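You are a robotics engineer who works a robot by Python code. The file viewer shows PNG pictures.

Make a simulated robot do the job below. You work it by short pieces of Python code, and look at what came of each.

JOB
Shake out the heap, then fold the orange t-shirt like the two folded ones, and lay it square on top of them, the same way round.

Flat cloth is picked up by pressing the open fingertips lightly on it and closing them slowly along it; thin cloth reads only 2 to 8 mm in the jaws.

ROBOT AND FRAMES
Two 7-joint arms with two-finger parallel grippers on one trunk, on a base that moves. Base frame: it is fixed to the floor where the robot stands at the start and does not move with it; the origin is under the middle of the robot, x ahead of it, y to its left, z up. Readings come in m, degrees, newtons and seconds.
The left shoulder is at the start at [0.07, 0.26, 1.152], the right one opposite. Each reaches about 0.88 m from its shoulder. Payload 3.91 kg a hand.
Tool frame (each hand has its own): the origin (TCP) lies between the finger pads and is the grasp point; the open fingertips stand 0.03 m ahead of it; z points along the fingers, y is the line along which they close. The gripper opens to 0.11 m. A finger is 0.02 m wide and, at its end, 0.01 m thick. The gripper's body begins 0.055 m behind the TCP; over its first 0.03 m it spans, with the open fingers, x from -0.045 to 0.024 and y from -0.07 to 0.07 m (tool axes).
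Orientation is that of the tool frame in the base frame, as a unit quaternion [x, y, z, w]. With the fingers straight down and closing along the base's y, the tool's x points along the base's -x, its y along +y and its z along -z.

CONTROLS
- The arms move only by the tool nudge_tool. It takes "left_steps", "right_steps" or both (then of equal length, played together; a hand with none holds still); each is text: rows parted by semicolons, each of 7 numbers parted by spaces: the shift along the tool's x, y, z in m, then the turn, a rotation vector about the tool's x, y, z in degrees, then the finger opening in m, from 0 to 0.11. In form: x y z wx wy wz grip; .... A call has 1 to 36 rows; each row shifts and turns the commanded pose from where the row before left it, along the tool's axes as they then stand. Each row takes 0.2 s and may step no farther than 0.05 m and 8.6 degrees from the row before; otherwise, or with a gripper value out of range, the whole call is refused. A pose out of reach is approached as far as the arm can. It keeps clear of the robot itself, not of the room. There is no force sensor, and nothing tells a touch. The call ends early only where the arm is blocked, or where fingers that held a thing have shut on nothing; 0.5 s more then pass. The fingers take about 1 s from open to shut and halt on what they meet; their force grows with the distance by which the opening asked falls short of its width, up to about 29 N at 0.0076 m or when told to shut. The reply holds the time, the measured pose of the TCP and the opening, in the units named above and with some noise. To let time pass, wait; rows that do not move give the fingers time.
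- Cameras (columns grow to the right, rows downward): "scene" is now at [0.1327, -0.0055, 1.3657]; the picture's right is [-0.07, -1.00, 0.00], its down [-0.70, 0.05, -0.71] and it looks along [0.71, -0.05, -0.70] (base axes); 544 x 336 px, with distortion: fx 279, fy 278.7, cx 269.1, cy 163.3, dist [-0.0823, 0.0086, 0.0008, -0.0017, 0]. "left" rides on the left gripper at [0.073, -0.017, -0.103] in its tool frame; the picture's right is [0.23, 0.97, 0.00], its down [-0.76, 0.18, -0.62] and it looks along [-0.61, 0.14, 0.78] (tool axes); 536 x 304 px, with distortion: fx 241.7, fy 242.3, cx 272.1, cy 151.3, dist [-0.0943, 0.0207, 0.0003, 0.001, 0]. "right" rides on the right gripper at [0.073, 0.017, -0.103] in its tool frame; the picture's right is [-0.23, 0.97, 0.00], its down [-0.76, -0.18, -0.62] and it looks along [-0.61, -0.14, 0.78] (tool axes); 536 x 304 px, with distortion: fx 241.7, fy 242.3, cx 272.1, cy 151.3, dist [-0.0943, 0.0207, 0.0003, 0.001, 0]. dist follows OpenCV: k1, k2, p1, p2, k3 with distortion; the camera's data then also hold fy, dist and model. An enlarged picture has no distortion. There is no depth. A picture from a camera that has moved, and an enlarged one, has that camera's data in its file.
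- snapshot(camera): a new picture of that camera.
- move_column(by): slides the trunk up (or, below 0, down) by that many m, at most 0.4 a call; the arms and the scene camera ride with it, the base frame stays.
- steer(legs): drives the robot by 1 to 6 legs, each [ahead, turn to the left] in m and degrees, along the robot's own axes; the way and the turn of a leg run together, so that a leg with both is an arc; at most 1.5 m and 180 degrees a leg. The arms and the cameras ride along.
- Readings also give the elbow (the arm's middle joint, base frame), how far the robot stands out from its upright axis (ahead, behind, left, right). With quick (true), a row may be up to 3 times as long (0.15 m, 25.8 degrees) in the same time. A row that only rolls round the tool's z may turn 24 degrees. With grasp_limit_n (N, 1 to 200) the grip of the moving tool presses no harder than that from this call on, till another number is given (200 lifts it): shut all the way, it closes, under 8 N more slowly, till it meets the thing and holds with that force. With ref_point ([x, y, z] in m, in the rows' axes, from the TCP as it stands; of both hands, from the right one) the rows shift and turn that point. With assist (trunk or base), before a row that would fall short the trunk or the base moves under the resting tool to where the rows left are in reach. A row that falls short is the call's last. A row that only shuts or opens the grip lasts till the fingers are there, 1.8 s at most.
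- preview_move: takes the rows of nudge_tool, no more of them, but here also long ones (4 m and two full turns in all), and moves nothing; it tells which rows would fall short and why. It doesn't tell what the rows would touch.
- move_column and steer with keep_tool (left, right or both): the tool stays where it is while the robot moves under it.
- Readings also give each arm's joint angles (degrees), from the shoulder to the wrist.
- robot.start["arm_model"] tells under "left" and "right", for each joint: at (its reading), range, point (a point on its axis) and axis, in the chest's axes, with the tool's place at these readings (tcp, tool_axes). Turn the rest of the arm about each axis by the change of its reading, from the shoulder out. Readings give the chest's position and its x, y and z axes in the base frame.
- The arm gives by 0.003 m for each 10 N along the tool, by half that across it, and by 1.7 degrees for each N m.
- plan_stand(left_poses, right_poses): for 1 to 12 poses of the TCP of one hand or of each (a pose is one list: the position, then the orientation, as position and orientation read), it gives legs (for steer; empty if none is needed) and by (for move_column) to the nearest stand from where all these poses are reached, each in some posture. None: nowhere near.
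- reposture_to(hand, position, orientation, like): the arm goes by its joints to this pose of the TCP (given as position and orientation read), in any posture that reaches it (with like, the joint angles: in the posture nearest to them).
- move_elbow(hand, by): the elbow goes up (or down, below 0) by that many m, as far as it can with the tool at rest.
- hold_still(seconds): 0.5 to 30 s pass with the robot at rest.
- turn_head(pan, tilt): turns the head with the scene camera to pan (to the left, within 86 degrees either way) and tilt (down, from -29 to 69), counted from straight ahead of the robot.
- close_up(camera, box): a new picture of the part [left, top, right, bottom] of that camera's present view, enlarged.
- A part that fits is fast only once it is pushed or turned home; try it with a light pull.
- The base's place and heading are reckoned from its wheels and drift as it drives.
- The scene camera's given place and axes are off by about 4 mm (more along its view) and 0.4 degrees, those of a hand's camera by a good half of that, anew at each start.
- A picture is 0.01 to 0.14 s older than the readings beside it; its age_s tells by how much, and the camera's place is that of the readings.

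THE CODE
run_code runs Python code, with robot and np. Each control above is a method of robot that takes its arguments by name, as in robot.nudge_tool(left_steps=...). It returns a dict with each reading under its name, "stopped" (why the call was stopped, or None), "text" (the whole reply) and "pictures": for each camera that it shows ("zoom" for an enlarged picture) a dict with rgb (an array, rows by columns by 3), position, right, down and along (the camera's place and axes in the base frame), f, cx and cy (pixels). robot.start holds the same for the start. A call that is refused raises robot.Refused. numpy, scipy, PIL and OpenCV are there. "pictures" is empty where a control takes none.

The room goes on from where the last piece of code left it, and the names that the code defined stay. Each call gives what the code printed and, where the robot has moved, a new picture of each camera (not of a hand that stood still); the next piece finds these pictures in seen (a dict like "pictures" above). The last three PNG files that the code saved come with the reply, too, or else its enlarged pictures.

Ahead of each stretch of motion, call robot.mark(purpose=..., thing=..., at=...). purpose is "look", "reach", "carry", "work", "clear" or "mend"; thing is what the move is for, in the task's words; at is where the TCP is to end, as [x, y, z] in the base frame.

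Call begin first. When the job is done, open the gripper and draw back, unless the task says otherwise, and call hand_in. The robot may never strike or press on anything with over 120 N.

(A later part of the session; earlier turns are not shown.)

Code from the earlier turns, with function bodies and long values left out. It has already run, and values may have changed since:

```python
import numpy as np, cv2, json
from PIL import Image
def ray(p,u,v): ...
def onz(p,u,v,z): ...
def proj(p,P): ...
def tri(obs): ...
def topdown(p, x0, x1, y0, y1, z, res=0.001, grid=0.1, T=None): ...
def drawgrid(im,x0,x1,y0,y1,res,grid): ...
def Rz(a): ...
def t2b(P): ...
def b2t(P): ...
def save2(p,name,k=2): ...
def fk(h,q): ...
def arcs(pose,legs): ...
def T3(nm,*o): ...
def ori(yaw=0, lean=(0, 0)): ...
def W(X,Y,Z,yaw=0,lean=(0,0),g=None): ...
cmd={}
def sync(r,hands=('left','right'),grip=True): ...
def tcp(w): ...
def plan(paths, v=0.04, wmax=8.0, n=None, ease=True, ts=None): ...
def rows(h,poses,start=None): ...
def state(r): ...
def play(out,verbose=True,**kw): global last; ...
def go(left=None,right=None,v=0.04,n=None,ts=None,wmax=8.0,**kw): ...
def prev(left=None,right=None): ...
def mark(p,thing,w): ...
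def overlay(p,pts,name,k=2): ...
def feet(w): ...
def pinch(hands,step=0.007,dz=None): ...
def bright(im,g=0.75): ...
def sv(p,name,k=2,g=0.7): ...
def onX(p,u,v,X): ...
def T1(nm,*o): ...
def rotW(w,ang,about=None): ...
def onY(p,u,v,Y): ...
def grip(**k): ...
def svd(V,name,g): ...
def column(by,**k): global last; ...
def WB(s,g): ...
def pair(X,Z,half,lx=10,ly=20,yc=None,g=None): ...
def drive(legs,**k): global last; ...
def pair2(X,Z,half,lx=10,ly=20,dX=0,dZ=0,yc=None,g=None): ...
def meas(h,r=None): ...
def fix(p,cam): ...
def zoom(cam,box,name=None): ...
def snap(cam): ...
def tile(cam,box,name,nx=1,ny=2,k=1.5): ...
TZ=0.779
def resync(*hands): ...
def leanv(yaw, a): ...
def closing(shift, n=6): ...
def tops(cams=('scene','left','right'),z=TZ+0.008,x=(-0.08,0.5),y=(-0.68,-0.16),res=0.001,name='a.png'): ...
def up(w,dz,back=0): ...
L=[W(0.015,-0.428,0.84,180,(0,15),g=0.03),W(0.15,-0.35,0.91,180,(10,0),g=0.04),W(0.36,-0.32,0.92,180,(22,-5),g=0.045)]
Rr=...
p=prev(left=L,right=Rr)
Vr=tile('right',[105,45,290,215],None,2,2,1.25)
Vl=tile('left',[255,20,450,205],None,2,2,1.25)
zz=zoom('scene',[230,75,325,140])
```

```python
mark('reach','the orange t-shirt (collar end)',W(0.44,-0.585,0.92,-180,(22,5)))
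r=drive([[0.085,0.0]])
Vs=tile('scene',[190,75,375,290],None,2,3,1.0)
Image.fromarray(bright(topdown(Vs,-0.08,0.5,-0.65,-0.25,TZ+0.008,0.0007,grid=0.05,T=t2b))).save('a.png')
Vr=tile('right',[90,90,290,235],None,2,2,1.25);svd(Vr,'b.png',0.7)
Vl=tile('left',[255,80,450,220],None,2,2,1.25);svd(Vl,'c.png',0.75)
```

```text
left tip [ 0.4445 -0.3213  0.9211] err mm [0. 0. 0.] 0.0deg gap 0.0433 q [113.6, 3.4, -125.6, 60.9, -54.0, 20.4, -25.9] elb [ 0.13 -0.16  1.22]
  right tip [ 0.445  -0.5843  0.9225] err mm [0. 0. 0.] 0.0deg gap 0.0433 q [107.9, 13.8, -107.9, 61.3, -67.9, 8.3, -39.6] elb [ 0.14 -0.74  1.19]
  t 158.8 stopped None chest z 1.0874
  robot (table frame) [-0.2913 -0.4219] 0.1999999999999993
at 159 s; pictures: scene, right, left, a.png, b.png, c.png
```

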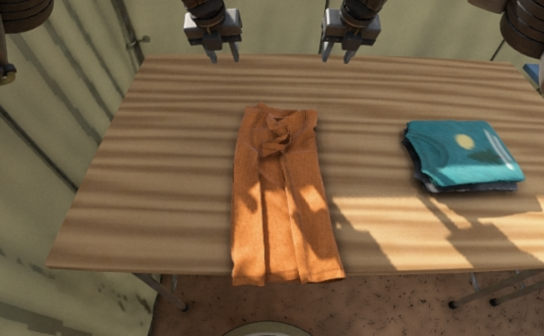

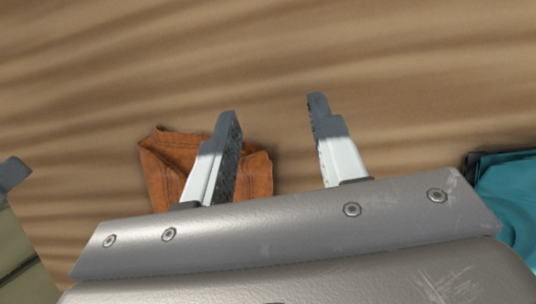

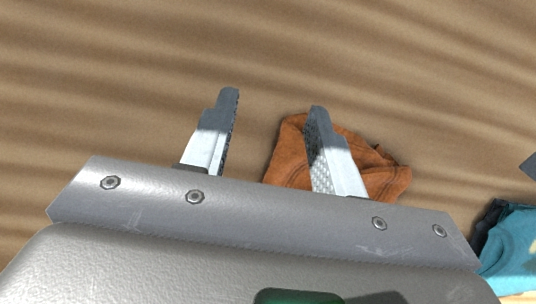

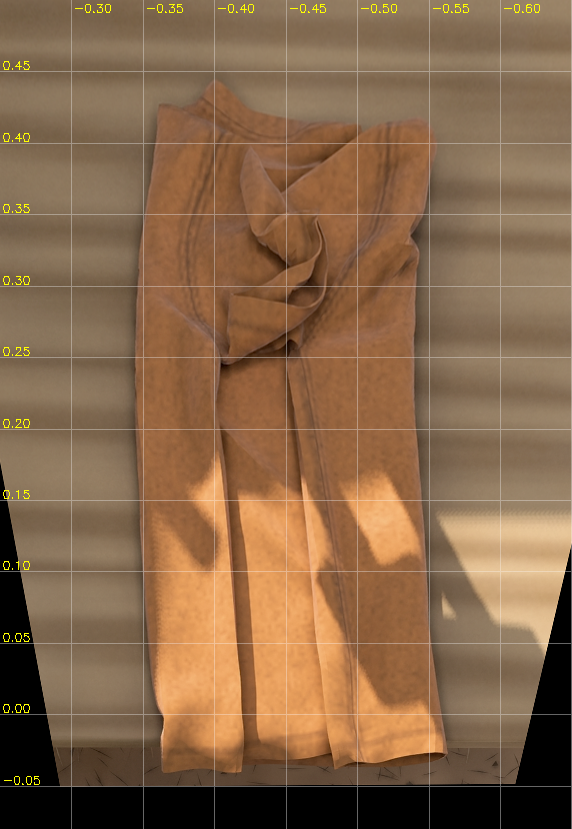

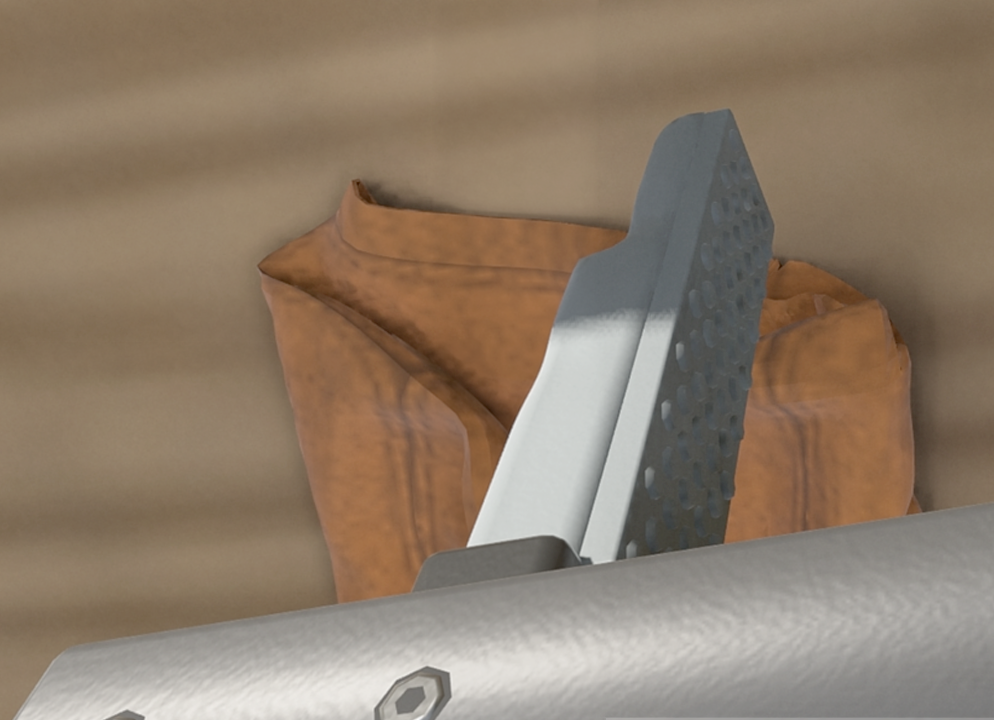

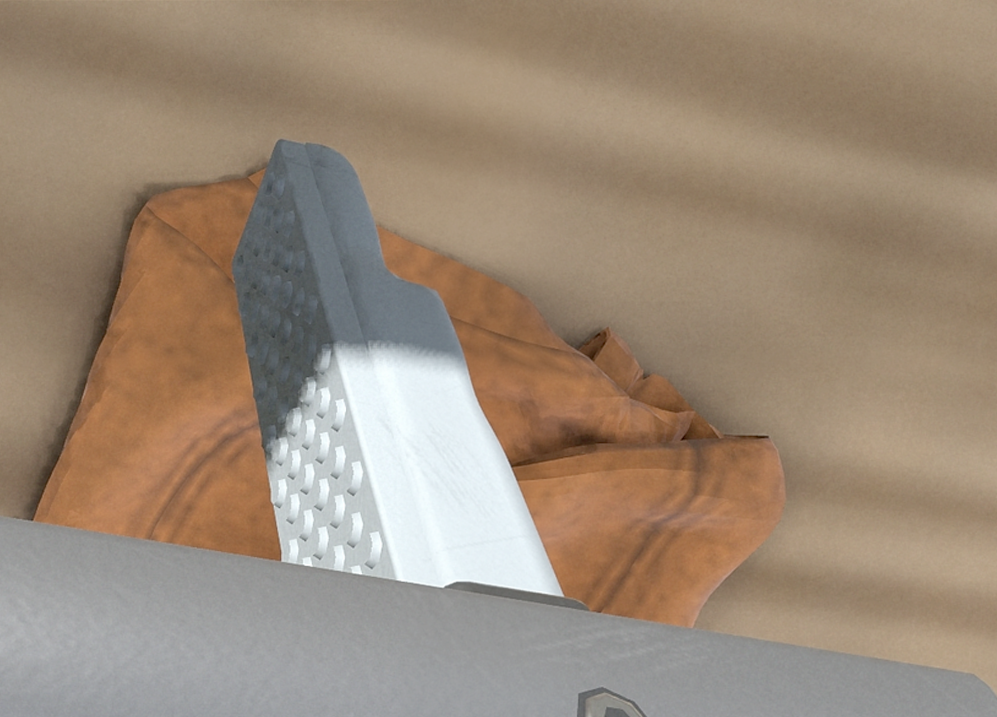

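```python
L=[W(0.36,-0.375,0.85,215,(8,-22),g=0.0),W(0.322,-0.408,0.812,230,(3,-28),g=0.0)]
Rr=[W(0.43,-0.54,0.87,-235,(8,6),g=0.0),W(0.412,-0.512,0.825,-270,(4,5),g=0.0)]
L2=[W(0.30,-0.445,0.806,230,(3,-28)),W(0.288,-0.464,0.801,230,(3,-28))]
PR=W(0.412,-0.512,0.7825,-270,(4,5),g=0.0);PR2=W(0.444,-0.515,0.7825,-270,(7,5),g=0.0)
p=prev(left=L+L2,right=Rr+[PR,PR2])
if 'every row' in p['text']:
    mark('mend','the orange t-shirt (smooth cuff and collar)',PR)
    r=go(left=L,right=Rr,v=0.035)
    r=go(left=L2,v=0.015)
    zr=zoom('right',[160,10,390,190]);overlay(zr,feet(PR),'a.png')
    zl=zoom('left',[130,0,420,200]);sv(zl,'b.png',2,0.75)
```

```text
every row is in reach
  left tip [ 0.3237 -0.4073  0.8111] err mm [ 1.7  0.7 -0.9] 0.1deg gap 0.0 q [93.7, 15.3, -100.6, 77.1, -54.5, 15.4, 26.8] elb [ 0.15 -0.09  1.11]
  right tip [ 0.4129 -0.5117  0.8239] err mm [ 0.9  0.3 -1.1] 0.1deg gap 0.0 q [98.9, -7.7, -126.4, 30.7, -69.4, 37.5, 44.6] elb [ 0.15 -0.61  1.13]
  t 162.4 stopped None chest z 1.0872
  left tip [ 0.2896 -0.4631  0.7997] err mm [ 1.6  0.9 -1.3] 0.2deg gap 0.0 q [91.6, 10.6, -98.6, 81.3, -54.4, 8.9, 33.5] elb [ 0.16 -0.12  1.09]
  right tip [ 0.4129 -0.5117  0.8239] err mm [ 0.9  0.3 -1.1] 0.1deg gap 0.0 q [98.9, -7.7, -126.4, 30.7, -69.4, 37.5, 44.6] elb [ 0.15 -0.61  1.13]
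  t 163.9 stopped None chest z 1.0872
at 164 s; pictures: scene, right, left, a.png, b.png
```

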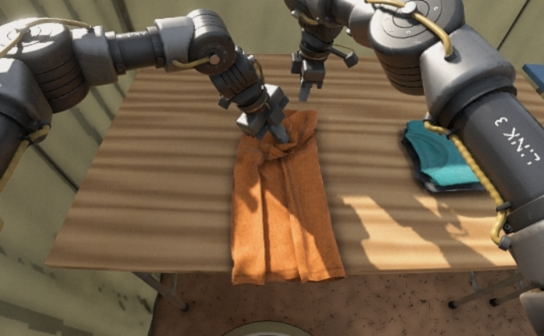

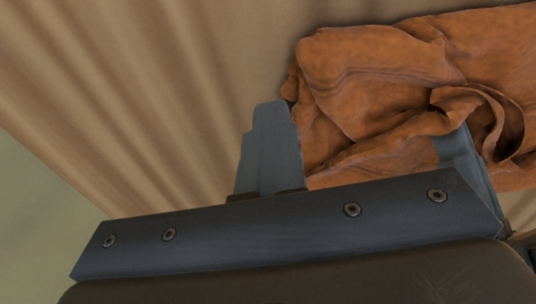

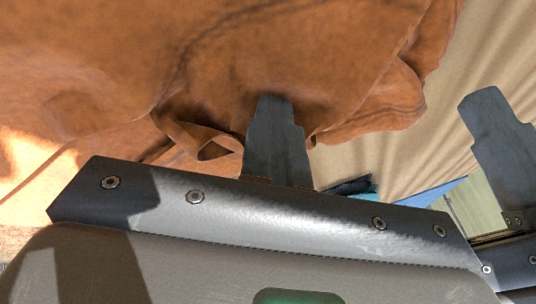

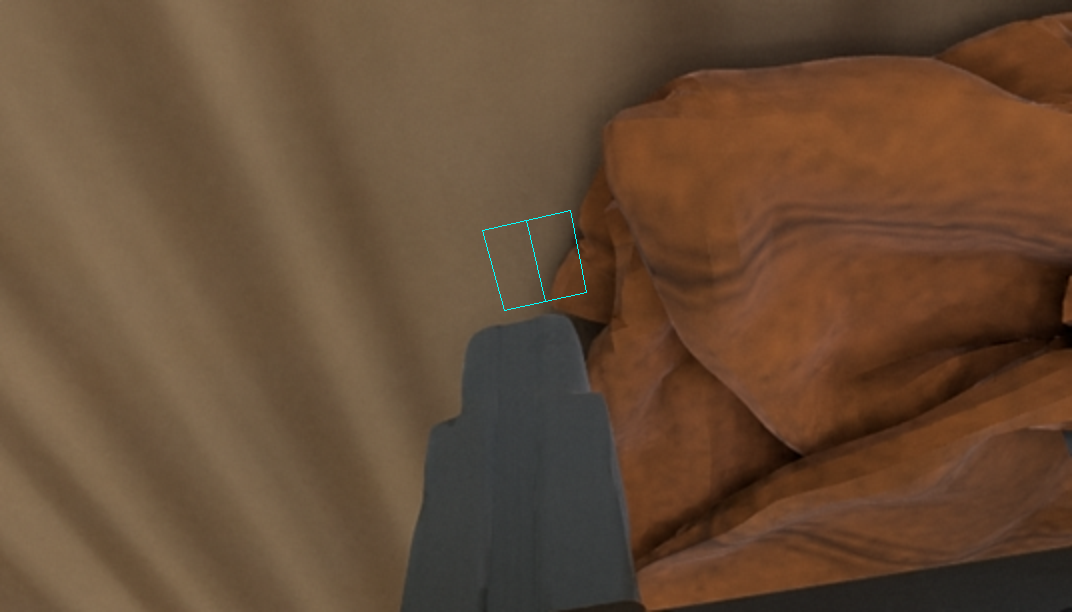

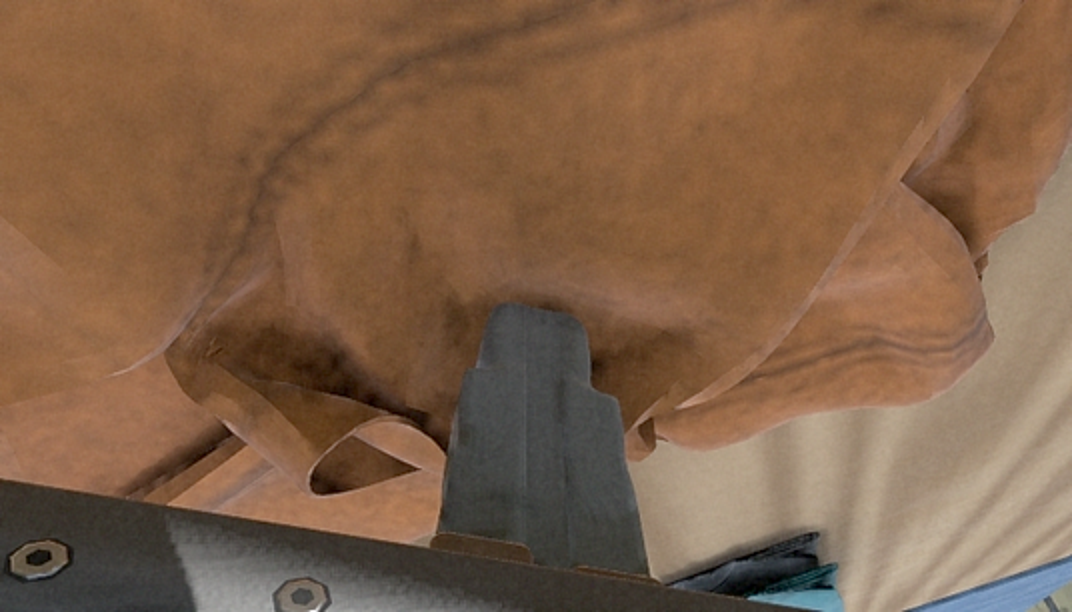

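```python
zz=zoom('scene',[225,100,330,175]);sv(zz,'a.png',2,0.7)
zr=zoom('right',[380,30,536,190]);sv(zr,'b.png',2,0.7)
```

```text
at 164 s; pictures: a.png, b.png
```

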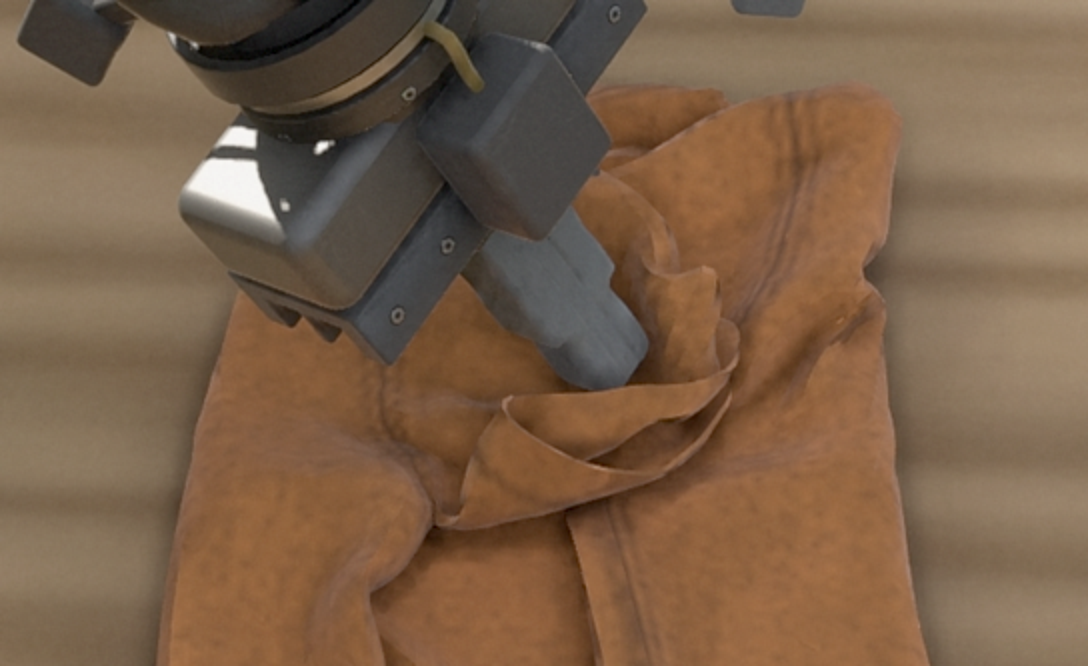

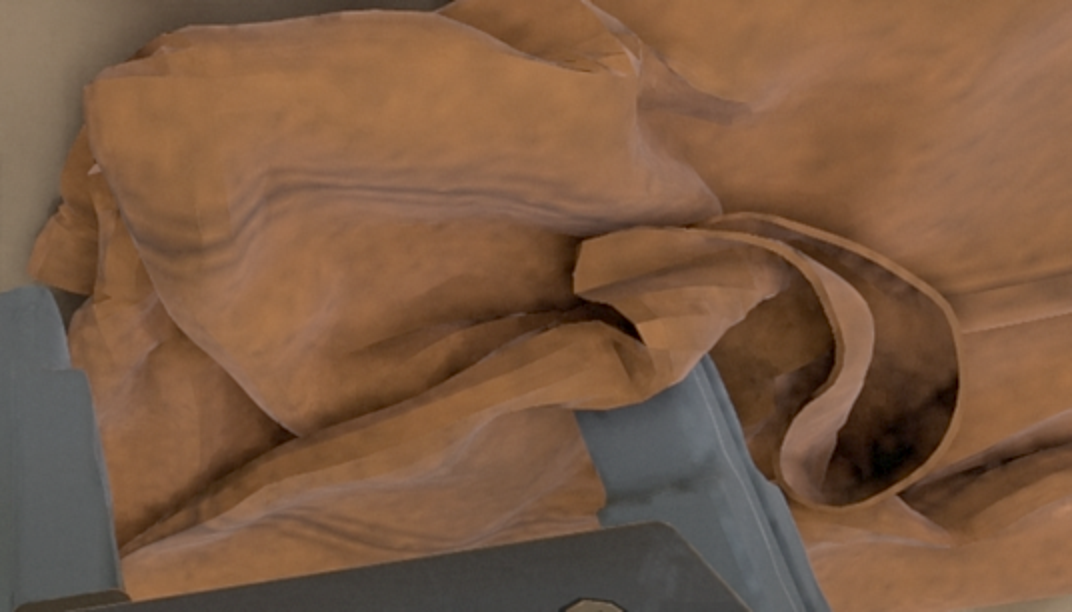

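```python
T1('wall',(zz,700/2,408/2),(zr,868/2,315/2))
resync('left','right')
mark('mend','the orange t-shirt (smooth cuff and collar)',PR)
PR=W(0.4065,-0.511,0.7820,-270,(4,3),g=0.0)
r=go(left=[W(0.287,-0.464,0.816,230,(0,-25)),W(0.276,-0.474,0.814,230,(-3,-22)),W(0.269,-0.48,0.795,230,(-3,-20))],right=[W(0.411,-0.511,0.812,-270,(4,4)),W(0.409,-0.511,0.798,-270,(4,3)),PR],ts=[2,2,3],n=8)
zz=zoom('scene',[225,90,330,175]);sv(zz,'a.png',2,0.7)
zr=zoom('right',[220,10,536,190]);sv(zr,'b.png',2,0.7)
```

```text
wall [ 0.2603 -0.4835  0.8137] [0.0023, 0.0023]
  left tip [ 0.27   -0.4801  0.7952] err mm [ 1.  -0.1  0.2] 0.3deg gap 0.0 q [93.9, 1.9, -100.9, 73.0, -62.1, 15.9, 34.8] elb [ 0.16 -0.18  1.11]
  right tip [ 0.4065 -0.5116  0.783 ] err mm [-0.  -0.6  1. ] 0.2deg gap 0.0 q [95.2, -7.5, -124.6, 32.1, -68.3, 31.9, 45.8] elb [ 0.15 -0.61  1.1 ]
  t 166.0 stopped None chest z 1.0872
at 166 s; pictures: scene, right, left, a.png, b.png
```

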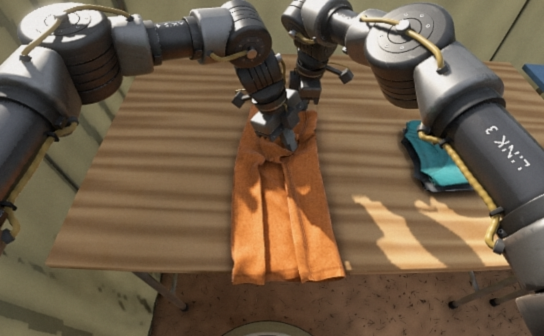

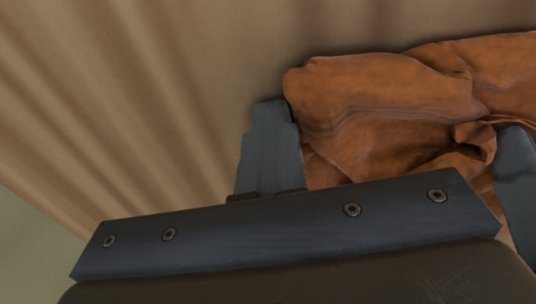

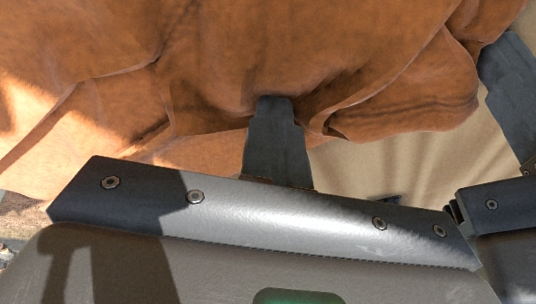

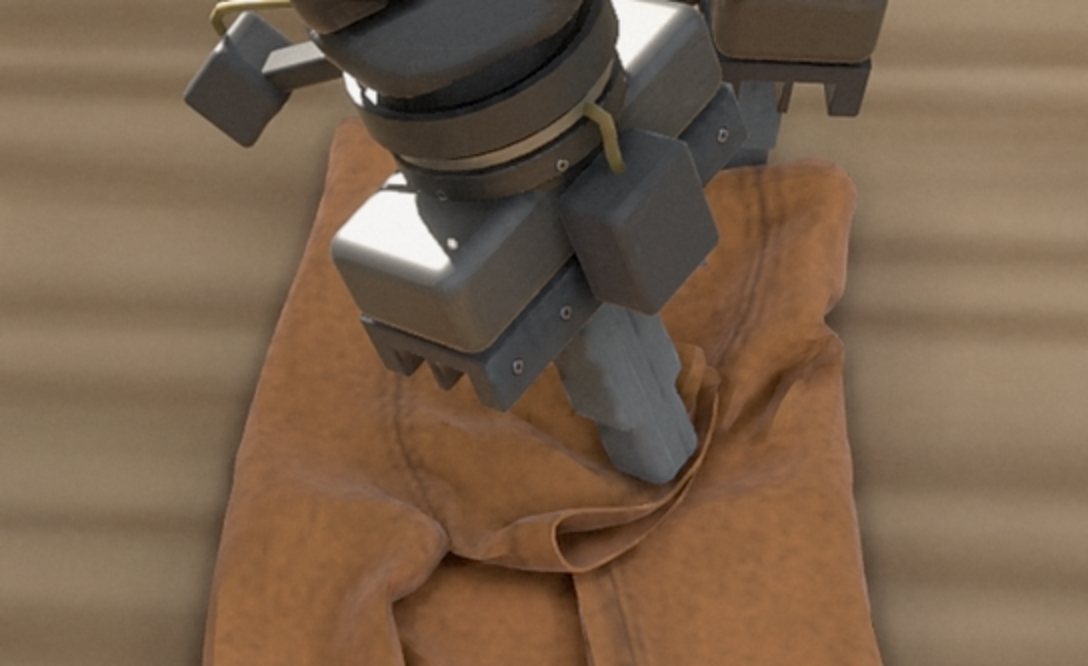

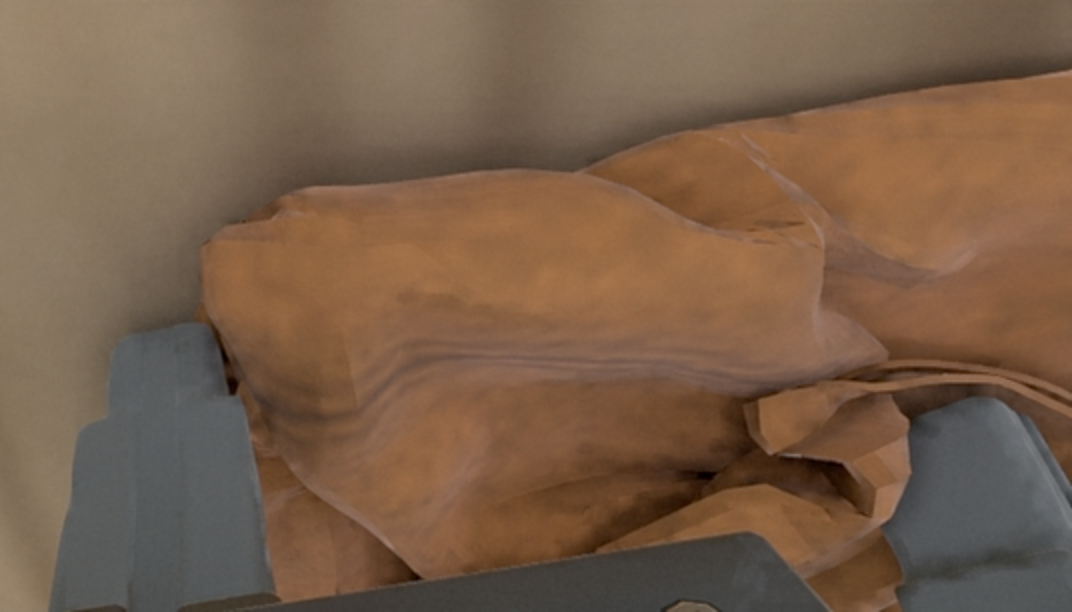

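```python
PL=W(0.269,-0.48,0.7915,230,(-3,-20))
PR2=W(0.440,-0.515,0.7812,-270,(6,3))
r=go(left=[PL,PL],right=[W(0.407,-0.511,0.781,-270,(4,3)),PR2],ts=[1.5,6],n=8)
zz=zoom('scene',[225,90,330,175]);sv(zz,'a.png',2,0.7)
zr=zoom('right',[220,10,536,190]);sv(zr,'b.png',2,0.7)
zl=zoom('left',[330,0,536,170]);sv(zl,'c.png',2,0.7)
```

```text
left tip [ 0.2696 -0.48    0.7921] err mm [0.6 0.  0.6] 0.3deg gap 0.0 q [93.6, 2.0, -101.0, 73.0, -61.9, 15.6, 34.7] elb [ 0.16 -0.18  1.1 ]
  right tip [ 0.4375 -0.5143  0.7818] err mm [-2.5  0.7  0.6] 0.4deg gap 0.0 q [93.8, -12.7, -146.3, 23.7, -53.2, 49.9, 55.9] elb [ 0.15 -0.58  1.09]
  t 168.5 stopped None chest z 1.0878
at 169 s; pictures: scene, right, left, a.png, b.png, c.png
```

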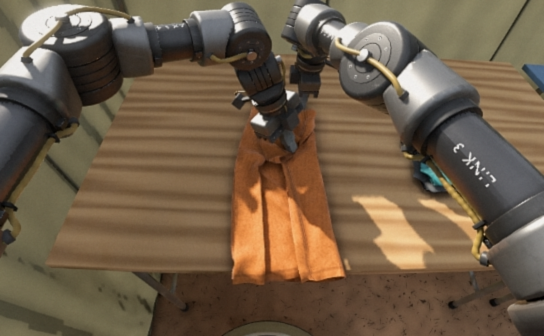

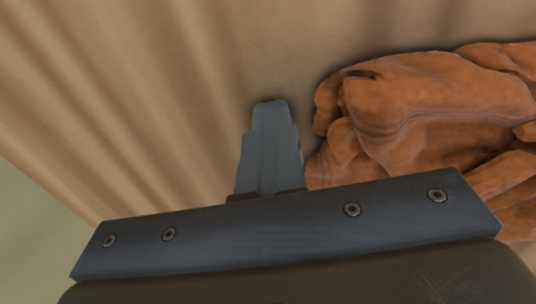

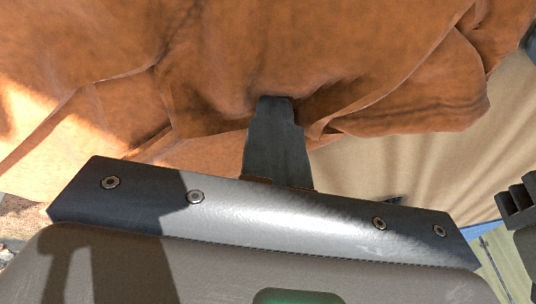

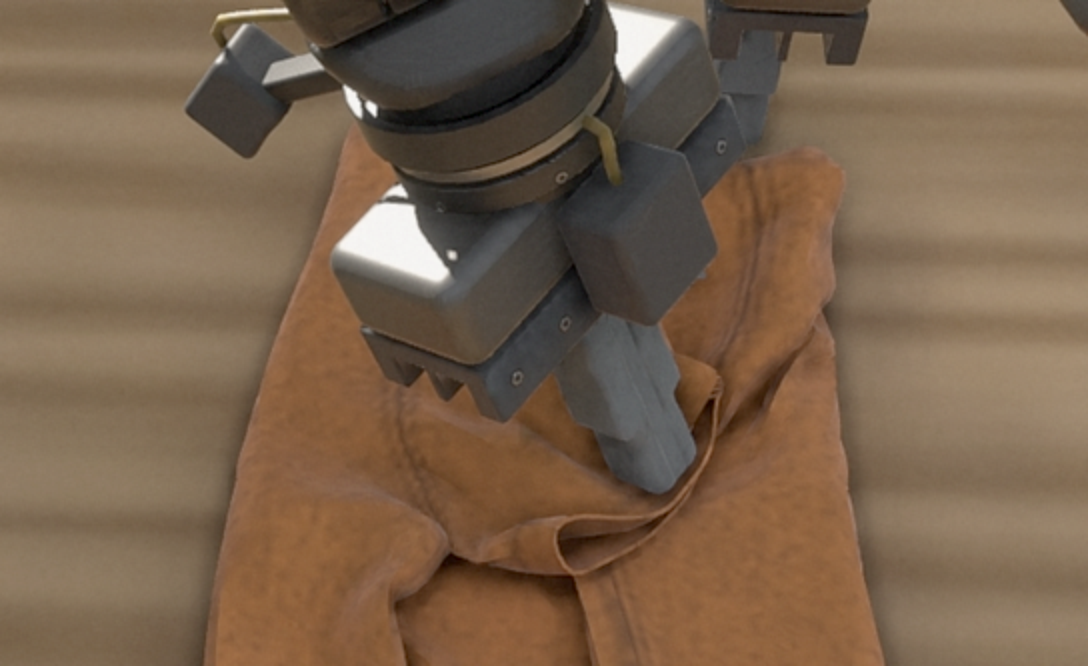

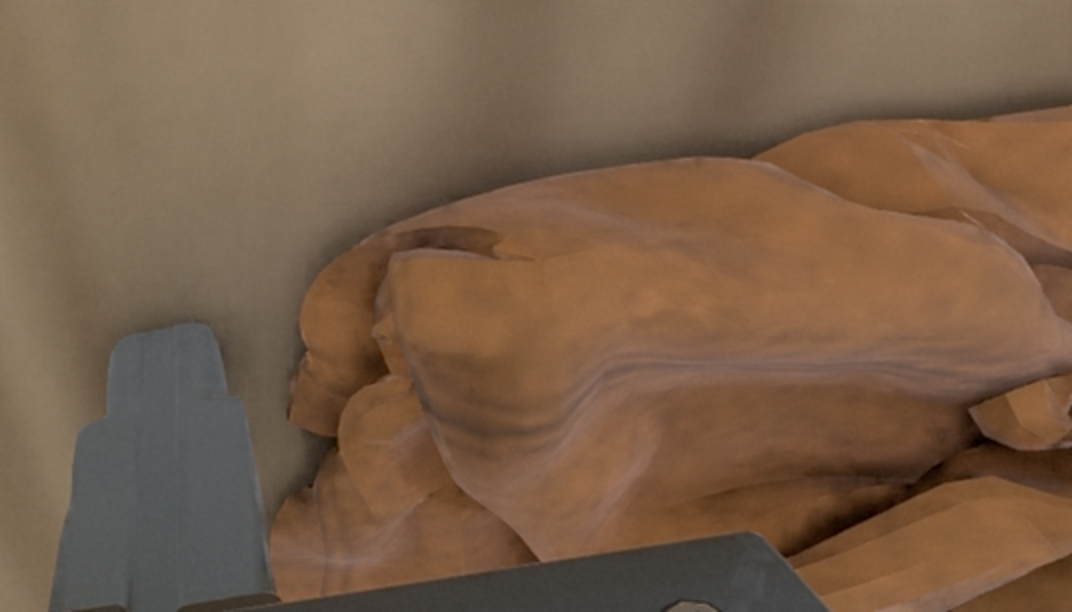

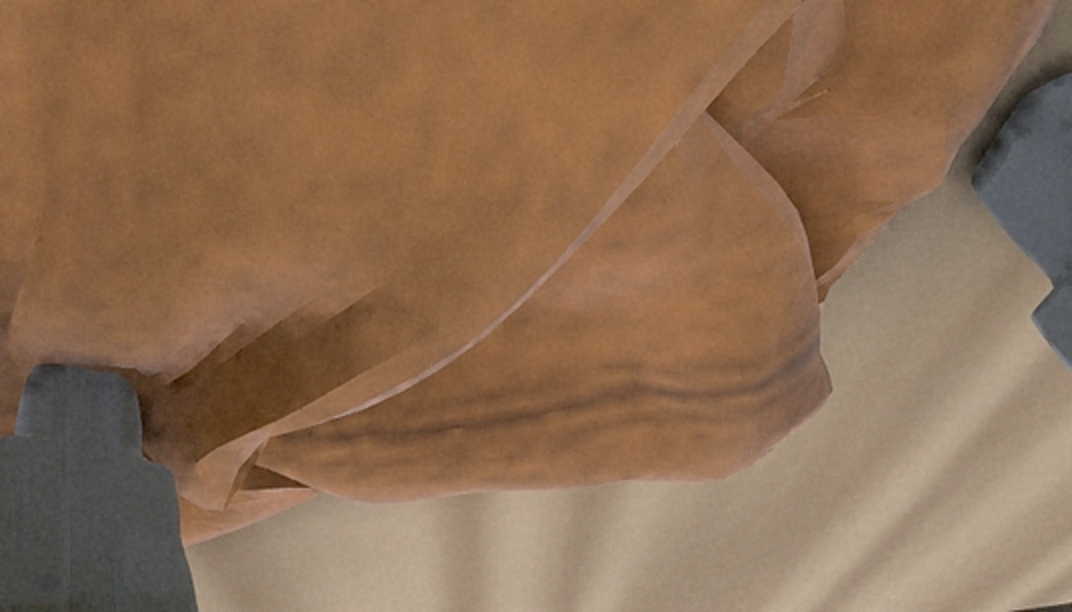

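```python
print('tab',[b2t(onz(zr,u/2,v/2,0.783)) for u,v in [(290,420),(305,352),(305,300),(350,250)]])
print('flap corner',[b2t(onz(zr,392/2,262/2,z)) for z in (0.80,0.81)],'roll',[b2t(onz(zr,340/2,420/2,z)) for z in (0.79,0.80)])
print('fold',[b2t(onz(zr,u/2,v/2,0.79)) for u,v in [(500,188),(700,157),(850,122),(1050,112)]])
z3=zoom('right',[290,50,400,190]);sv(z3,'a.png',2,0.6)
```

```text
tab [array([ 0.4143, -0.4998,  0.783 ]), array([ 0.4094, -0.5158,  0.783 ]), array([ 0.4081, -0.5269,  0.783 ]), array([ 0.3995, -0.5351,  0.783 ])]
flap corner [array([ 0.3945, -0.5404,  0.8   ]), array([ 0.3956, -0.5457,  0.81  ])] roll [array([ 0.4043, -0.5036,  0.79  ]), array([ 0.4045, -0.5116,  0.8   ])]
fold [array([ 0.3772, -0.5442,  0.79  ]), array([ 0.35  , -0.5432,  0.79  ]), array([ 0.3317, -0.5442,  0.79  ]), array([ 0.3075, -0.5404,  0.79  ])]
at 169 s; pictures: a.png
```

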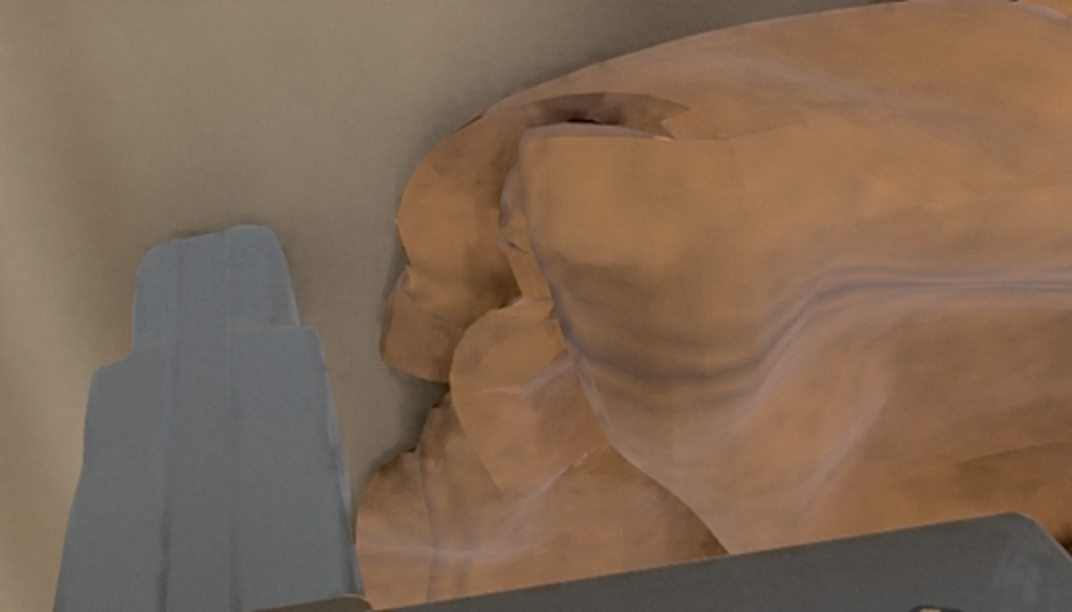

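```python
A=[W(0.432,-0.514,0.797,-270,(3,3),g=0.032),W(0.428,-0.513,0.7875,-270,(0,2),g=0.032),W(0.412,-0.513,0.787,-270,(-3,1),g=0.032),W(0.412,-0.513,0.7805,-270,(-4,0),g=0.032)]
B=[W(0.399,-0.513,0.781,-270,(-4,0)),W(0.43,-0.517,0.79,-270,(8,3))]
p=prev(right=A+B)
```

```text
right hand would fall short: row 1, 2, 3, 4, 5 (row 1: joint 3 at its end (1 is at the shoulder); short by 0.016 m and 3.0 degrees; another posture of the arm reaches the last pose; with assist the robot looks for a place from which the rows are in reach)
at 169 s; pictures: scene
```

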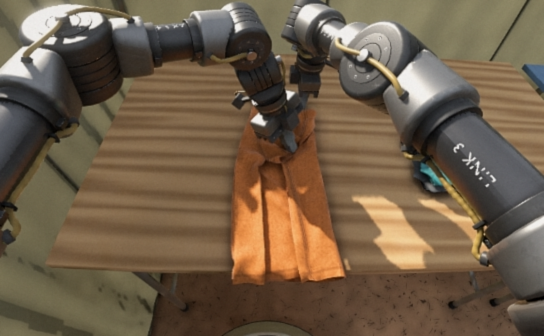

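```python
mark('reach','the orange t-shirt (collar end)',A[-1])
keep={h:dict(cmd[h]) for h in cmd}
r=drive([[0.045,0.0]],keep_tool='both')
p=prev(right=A+B)
zr=zoom('right',[220,10,400,190]);overlay(zr,feet(A[1])+feet(A[3]),'a.png')
```

```text
left tip [ 0.2696 -0.4801  0.7921] err mm [0. 0. 0.] 0.0deg gap 0.0 q [93.6, 2.0, -101.0, 73.0, -61.9, 15.6, 34.7] elb [ 0.16 -0.18  1.1 ]
  right tip [ 0.4378 -0.5145  0.7816] err mm [0. 0. 0.] 0.0deg gap 0.0 q [93.8, -12.7, -146.3, 23.6, -53.1, 49.9, 55.9] elb [ 0.15 -0.58  1.09]
  t 169.0 stopped None chest z 1.0878
  robot (table frame) [-0.2915 -0.4219] 0.1999999999999993
right hand would fall short: row 1, 2, 3, 4, 5 (row 1: joint 3 at its end (1 is at the shoulder); short by 0.013 m and 2.0 degrees; another posture of the arm reaches the last pose; with assist the robot looks for a place from which the rows are in reach)
at 169 s; pictures: scene, a.png
```

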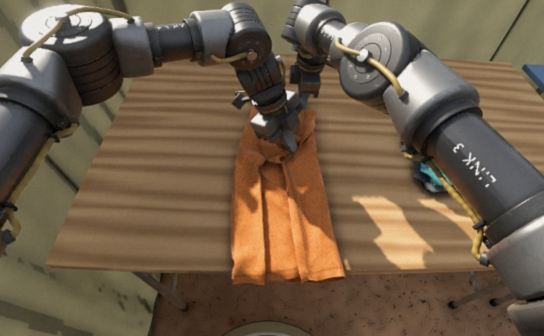

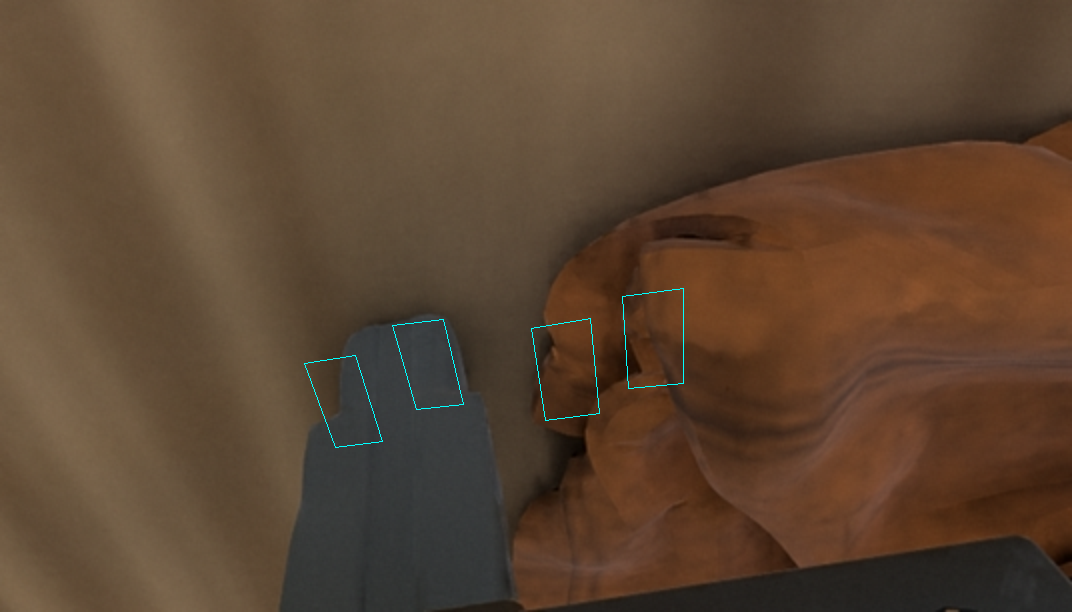

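```python
print(r['text'])
```

```text
clock: 169.0
left_position: [0.7396, -0.3227, 0.8202]
left_orientation: [0.933, 0.313, -0.115, 0.135]
left_finger_gap: 0.0
left_joint angles: [93.6, 2.0, -101.0, 73.0, -61.9, 15.6, 34.7]
left_elbow: [0.694, -0.013, 1.105]
right_position: [0.8885, -0.4047, 0.8114]
right_orientation: [-0.62, 0.782, -0.023, 0.054]
right_finger_gap: 0.0
right_joint angles: [93.8, -12.7, -146.3, 23.6, -53.1, 49.9, 55.9]
right_elbow: [0.593, -0.404, 1.086]
trunk travel left (down, up): [-0.598, 0.342]
robot x, y, heading: [0.2021, -0.1495, -12.8]
stands out: [0.78, 0.28, 0.32, 0.33]
chest position: [0.2032, -0.1509, 1.0878]
chest axes: [[0.9753, -0.2207, -0.0001], [0.2207, 0.9753, 0.0], [0.0001, 0.0, 1.0]]
head pan, tilt: [0.1, 52.0]
cut short: leg 1
at 169 s; pictures: none, as the robot has not moved
```

```python
w=W(0.40,-0.515,0.84,-270,(6,3),g=0.032)
p=prev(right=[W(0.432,-0.515,0.81,-270,(8,3),g=0.02),w])
if 'every row' in p['text']:
    r=go(right=[W(0.432,-0.515,0.81,-270,(8,3),g=0.02),w],v=0.03)
    r=drive([[0.045,0.0]],keep_tool='left');print(r['text'][-120:])
    p=prev(right=A+B)
```

```text
every row is in reach
  left tip [ 0.2694 -0.48    0.7926] err mm [-0.2  0.1  0.5] 0.0deg gap 0.0 q [93.6, 2.0, -101.0, 73.0, -62.0, 15.6, 34.7] elb [ 0.16 -0.18  1.11]
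  right tip [ 0.3993 -0.5156  0.8409] err mm [-0.7 -0.6  0.9] 0.4deg gap 0.0322 q [103.3, -1.5, -120.7, 47.6, -68.4, 27.8, 52.8] elb [ 0.15 -0.64  1.16]
  t 170.1 stopped None chest z 1.0878
  left tip [ 0.2684 -0.4793  0.7929] err mm [0. 0. 0.] 0.0deg gap 0.0 q [92.5, 5.1, -97.9, 85.8, -62.9, 9.2, 42.7] elb [ 0.2  -0.16  1.1 ]
  right tip [ 0.4436 -0.5148  0.8409] err mm [0. 0. 0.] 0.0deg gap 0.0322 q [103.3, -1.8, -121.1, 46.9, -68.4, 28.4, 52.6] elb [ 0.2  -0.64  1.16]
  t 171.8 stopped None chest z 1.0878
  robot (table frame) [-0.2429 -0.4231] 0.09999999999999964
0878]
chest axes: [[0.9754, -0.2202, 0.0005], [0.2202, 0.9754, 0.0], [-0.0005, 0.0001, 1.0]]
head pan, tilt: [0.1, 52.0]
every row is in reach
at 172 s; pictures: scene, right
```

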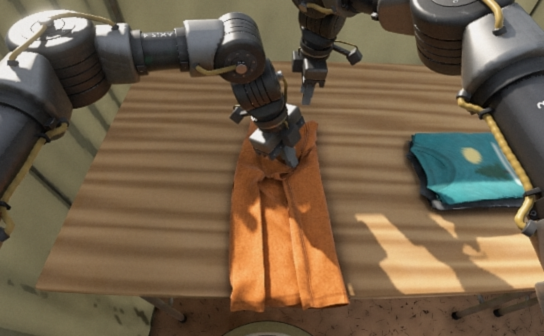

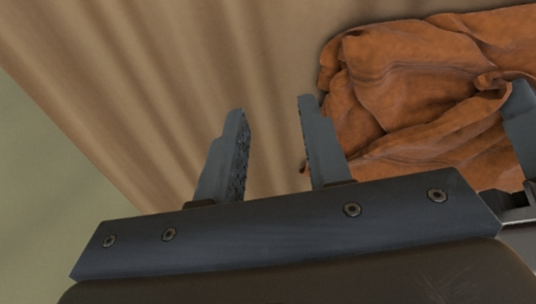

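```python
zr=zoom('right',[220,10,400,190])
print('tab',b2t(onz(snap('right'),317,86,0.783)))
mark('reach','the orange t-shirt (right shoulder)',A[-1])
r=go(right=A,ts=[3,1.5,2.5,1.5],n=9)
zr=zoom('right',[180,10,400,190]);sv(zr,'a.png',2,0.65)
```

```text
tab [ 0.4136 -0.5001  0.783 ]
  left tip [ 0.2682 -0.4793  0.7931] err mm [-0.2  0.   0.2] 0.1deg gap 0.0 q [92.6, 5.1, -97.9, 85.8, -62.9, 9.2, 42.7] elb [ 0.2  -0.16  1.1 ]
  right tip [ 0.4122 -0.5127  0.7818] err mm [0.2 0.3 1.3] 0.2deg gap 0.032 q [96.5, -10.6, -133.5, 33.4, -70.9, 43.0, 47.9] elb [ 0.19 -0.59  1.11]
  t 173.9 stopped None chest z 1.0878
at 174 s; pictures: scene, right, a.png
```

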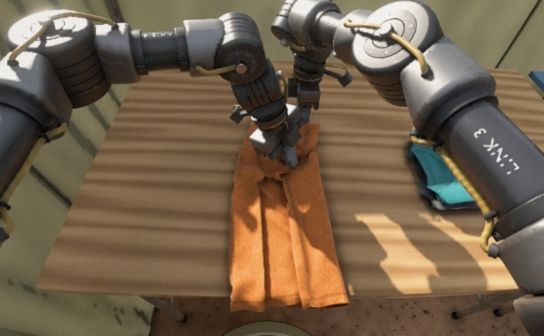

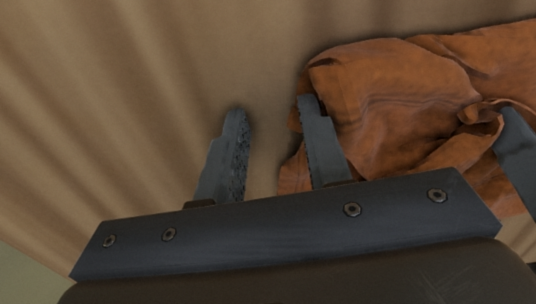

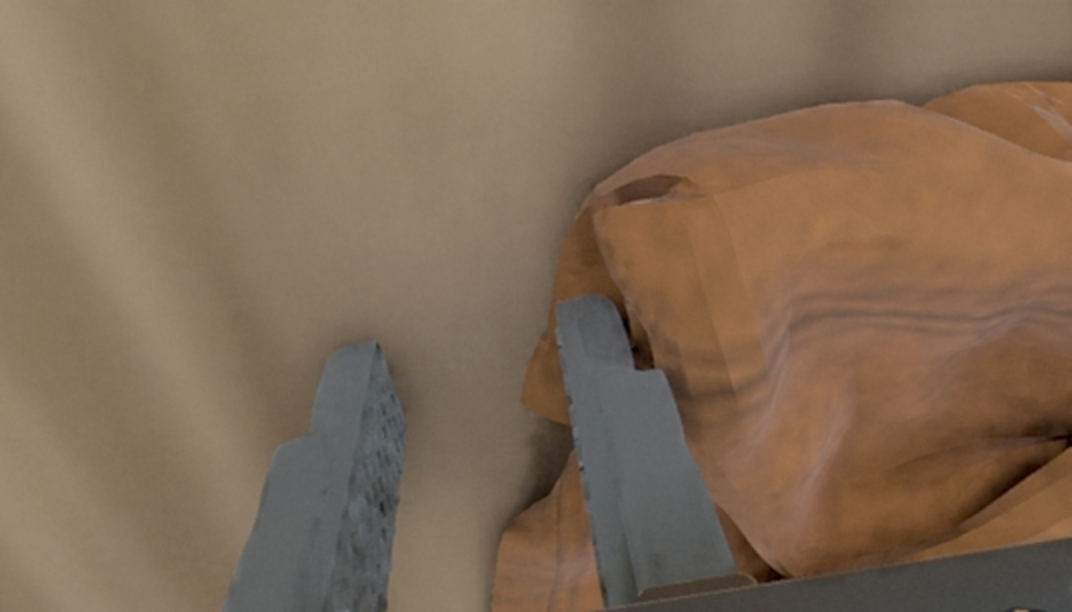

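```python
PL=dict(cmd['left'],tip=cmd['left']['tip']+np.array([0,0,-0.002]))
E=W(0.447,-0.516,0.7812,-270,(6,0),g=0.032)
mark('mend','the orange t-shirt (smooth the collar)',E)
p=prev(right=[W(0.412,-0.513,0.7812,-270,(4,0)),E])
if 'every row' in p['text']:
    r=go(left=[PL,PL],right=[W(0.412,-0.513,0.7812,-270,(4,0)),E],ts=[2,7],n=10)
    zr=zoom('right',[180,10,460,190]);sv(zr,'a.png',2,0.65)
    zz=zoom('scene',[225,100,335,195]);sv(zz,'b.png',2,0.7)
```

```text
every row is in reach
  left tip [ 0.2682 -0.4793  0.792 ] err mm [-0.2  0.   1.1] 0.1deg gap 0.0 q [92.4, 5.1, -98.0, 85.7, -62.8, 9.1, 42.5] elb [ 0.2  -0.16  1.1 ]
  right tip [ 0.4435 -0.515   0.7848] err mm [-3.5  1.   3.6] 0.5deg gap 0.0326 q [96.7, -5.7, -122.8, 39.4, -68.7, 25.7, 50.1] elb [ 0.2  -0.62  1.12]
  t 176.3 stopped None chest z 1.0878
at 176 s; pictures: scene, right, a.png, b.png
```

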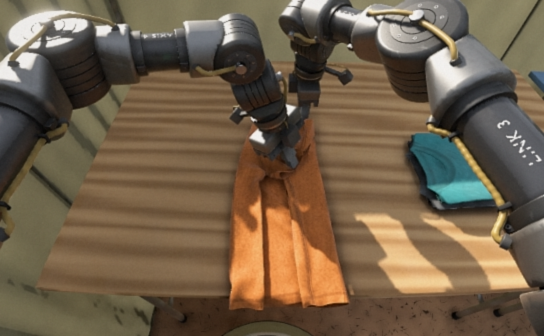

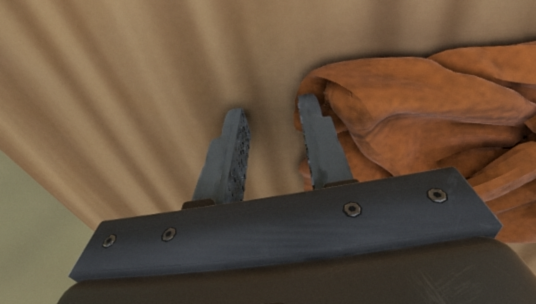

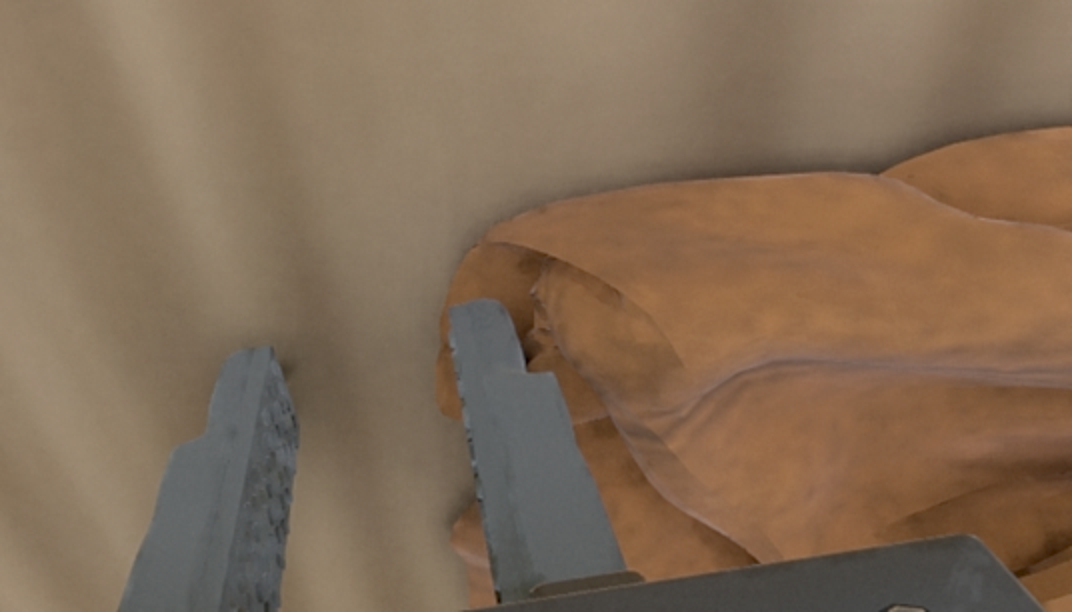

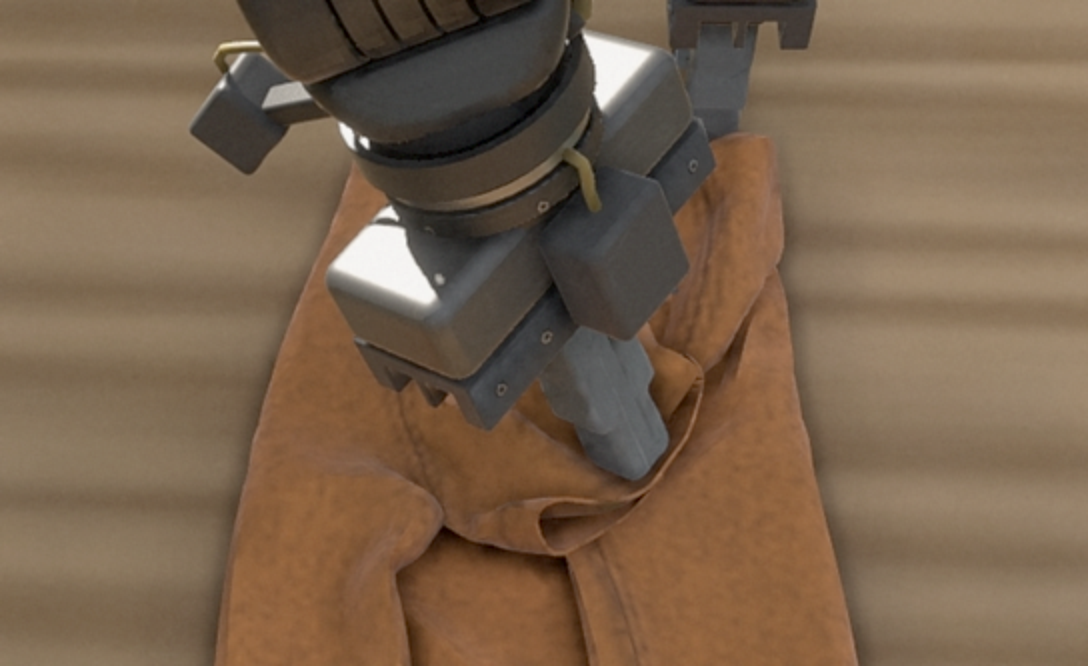

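```python
L=[W(0.272,-0.475,0.83,230,(-3,-20),g=0.0),W(0.35,-0.39,0.86,255,(0,-14),g=0.025),W(0.42,-0.37,0.85,270,(-2,-12),g=0.04)]
Rr=[W(0.444,-0.516,0.81,-270,(5,2),g=0.032),W(0.43,-0.53,0.84,-270,(2,8),g=0.036),W(0.42,-0.535,0.85,-270,(-2,12),g=0.04)]
p=prev(left=L,right=Rr)
if 'every row' in p['text']:
    mark('reach','the orange t-shirt (shoulder corners)',W(0.42,-0.375,0.782,270,(-4,-10)))
    r=go(left=L,right=Rr,v=0.035)
    Vs=tile('scene',[210,105,370,320],'c.png',2,3,1.0)
    Vr=tile('right',[220,10,480,210],None,2,2,1.2);svd(Vr,'a.png',0.65)
    Vl=tile('left',[60,10,330,210],None,2,2,1.2);svd(Vl,'b.png',0.75)
```

```text
every row is in reach
  left tip [ 0.4203 -0.3704  0.8501] err mm [ 0.3 -0.4  0.1] 0.2deg gap 0.0402 q [101.6, -5.9, -119.9, 37.1, -71.3, 41.8, 47.7] elb [ 0.19 -0.23  1.15]
  right tip [ 0.4202 -0.5344  0.8498] err mm [ 0.2  0.6 -0.2] 0.2deg gap 0.0401 q [102.2, 4.8, -114.6, 47.1, -72.9, 34.8, 46.1] elb [ 0.2  -0.68  1.16]
  t 178.5 stopped None chest z 1.0874
at 179 s; pictures: scene, right, left, c.png, a.png, b.png
```

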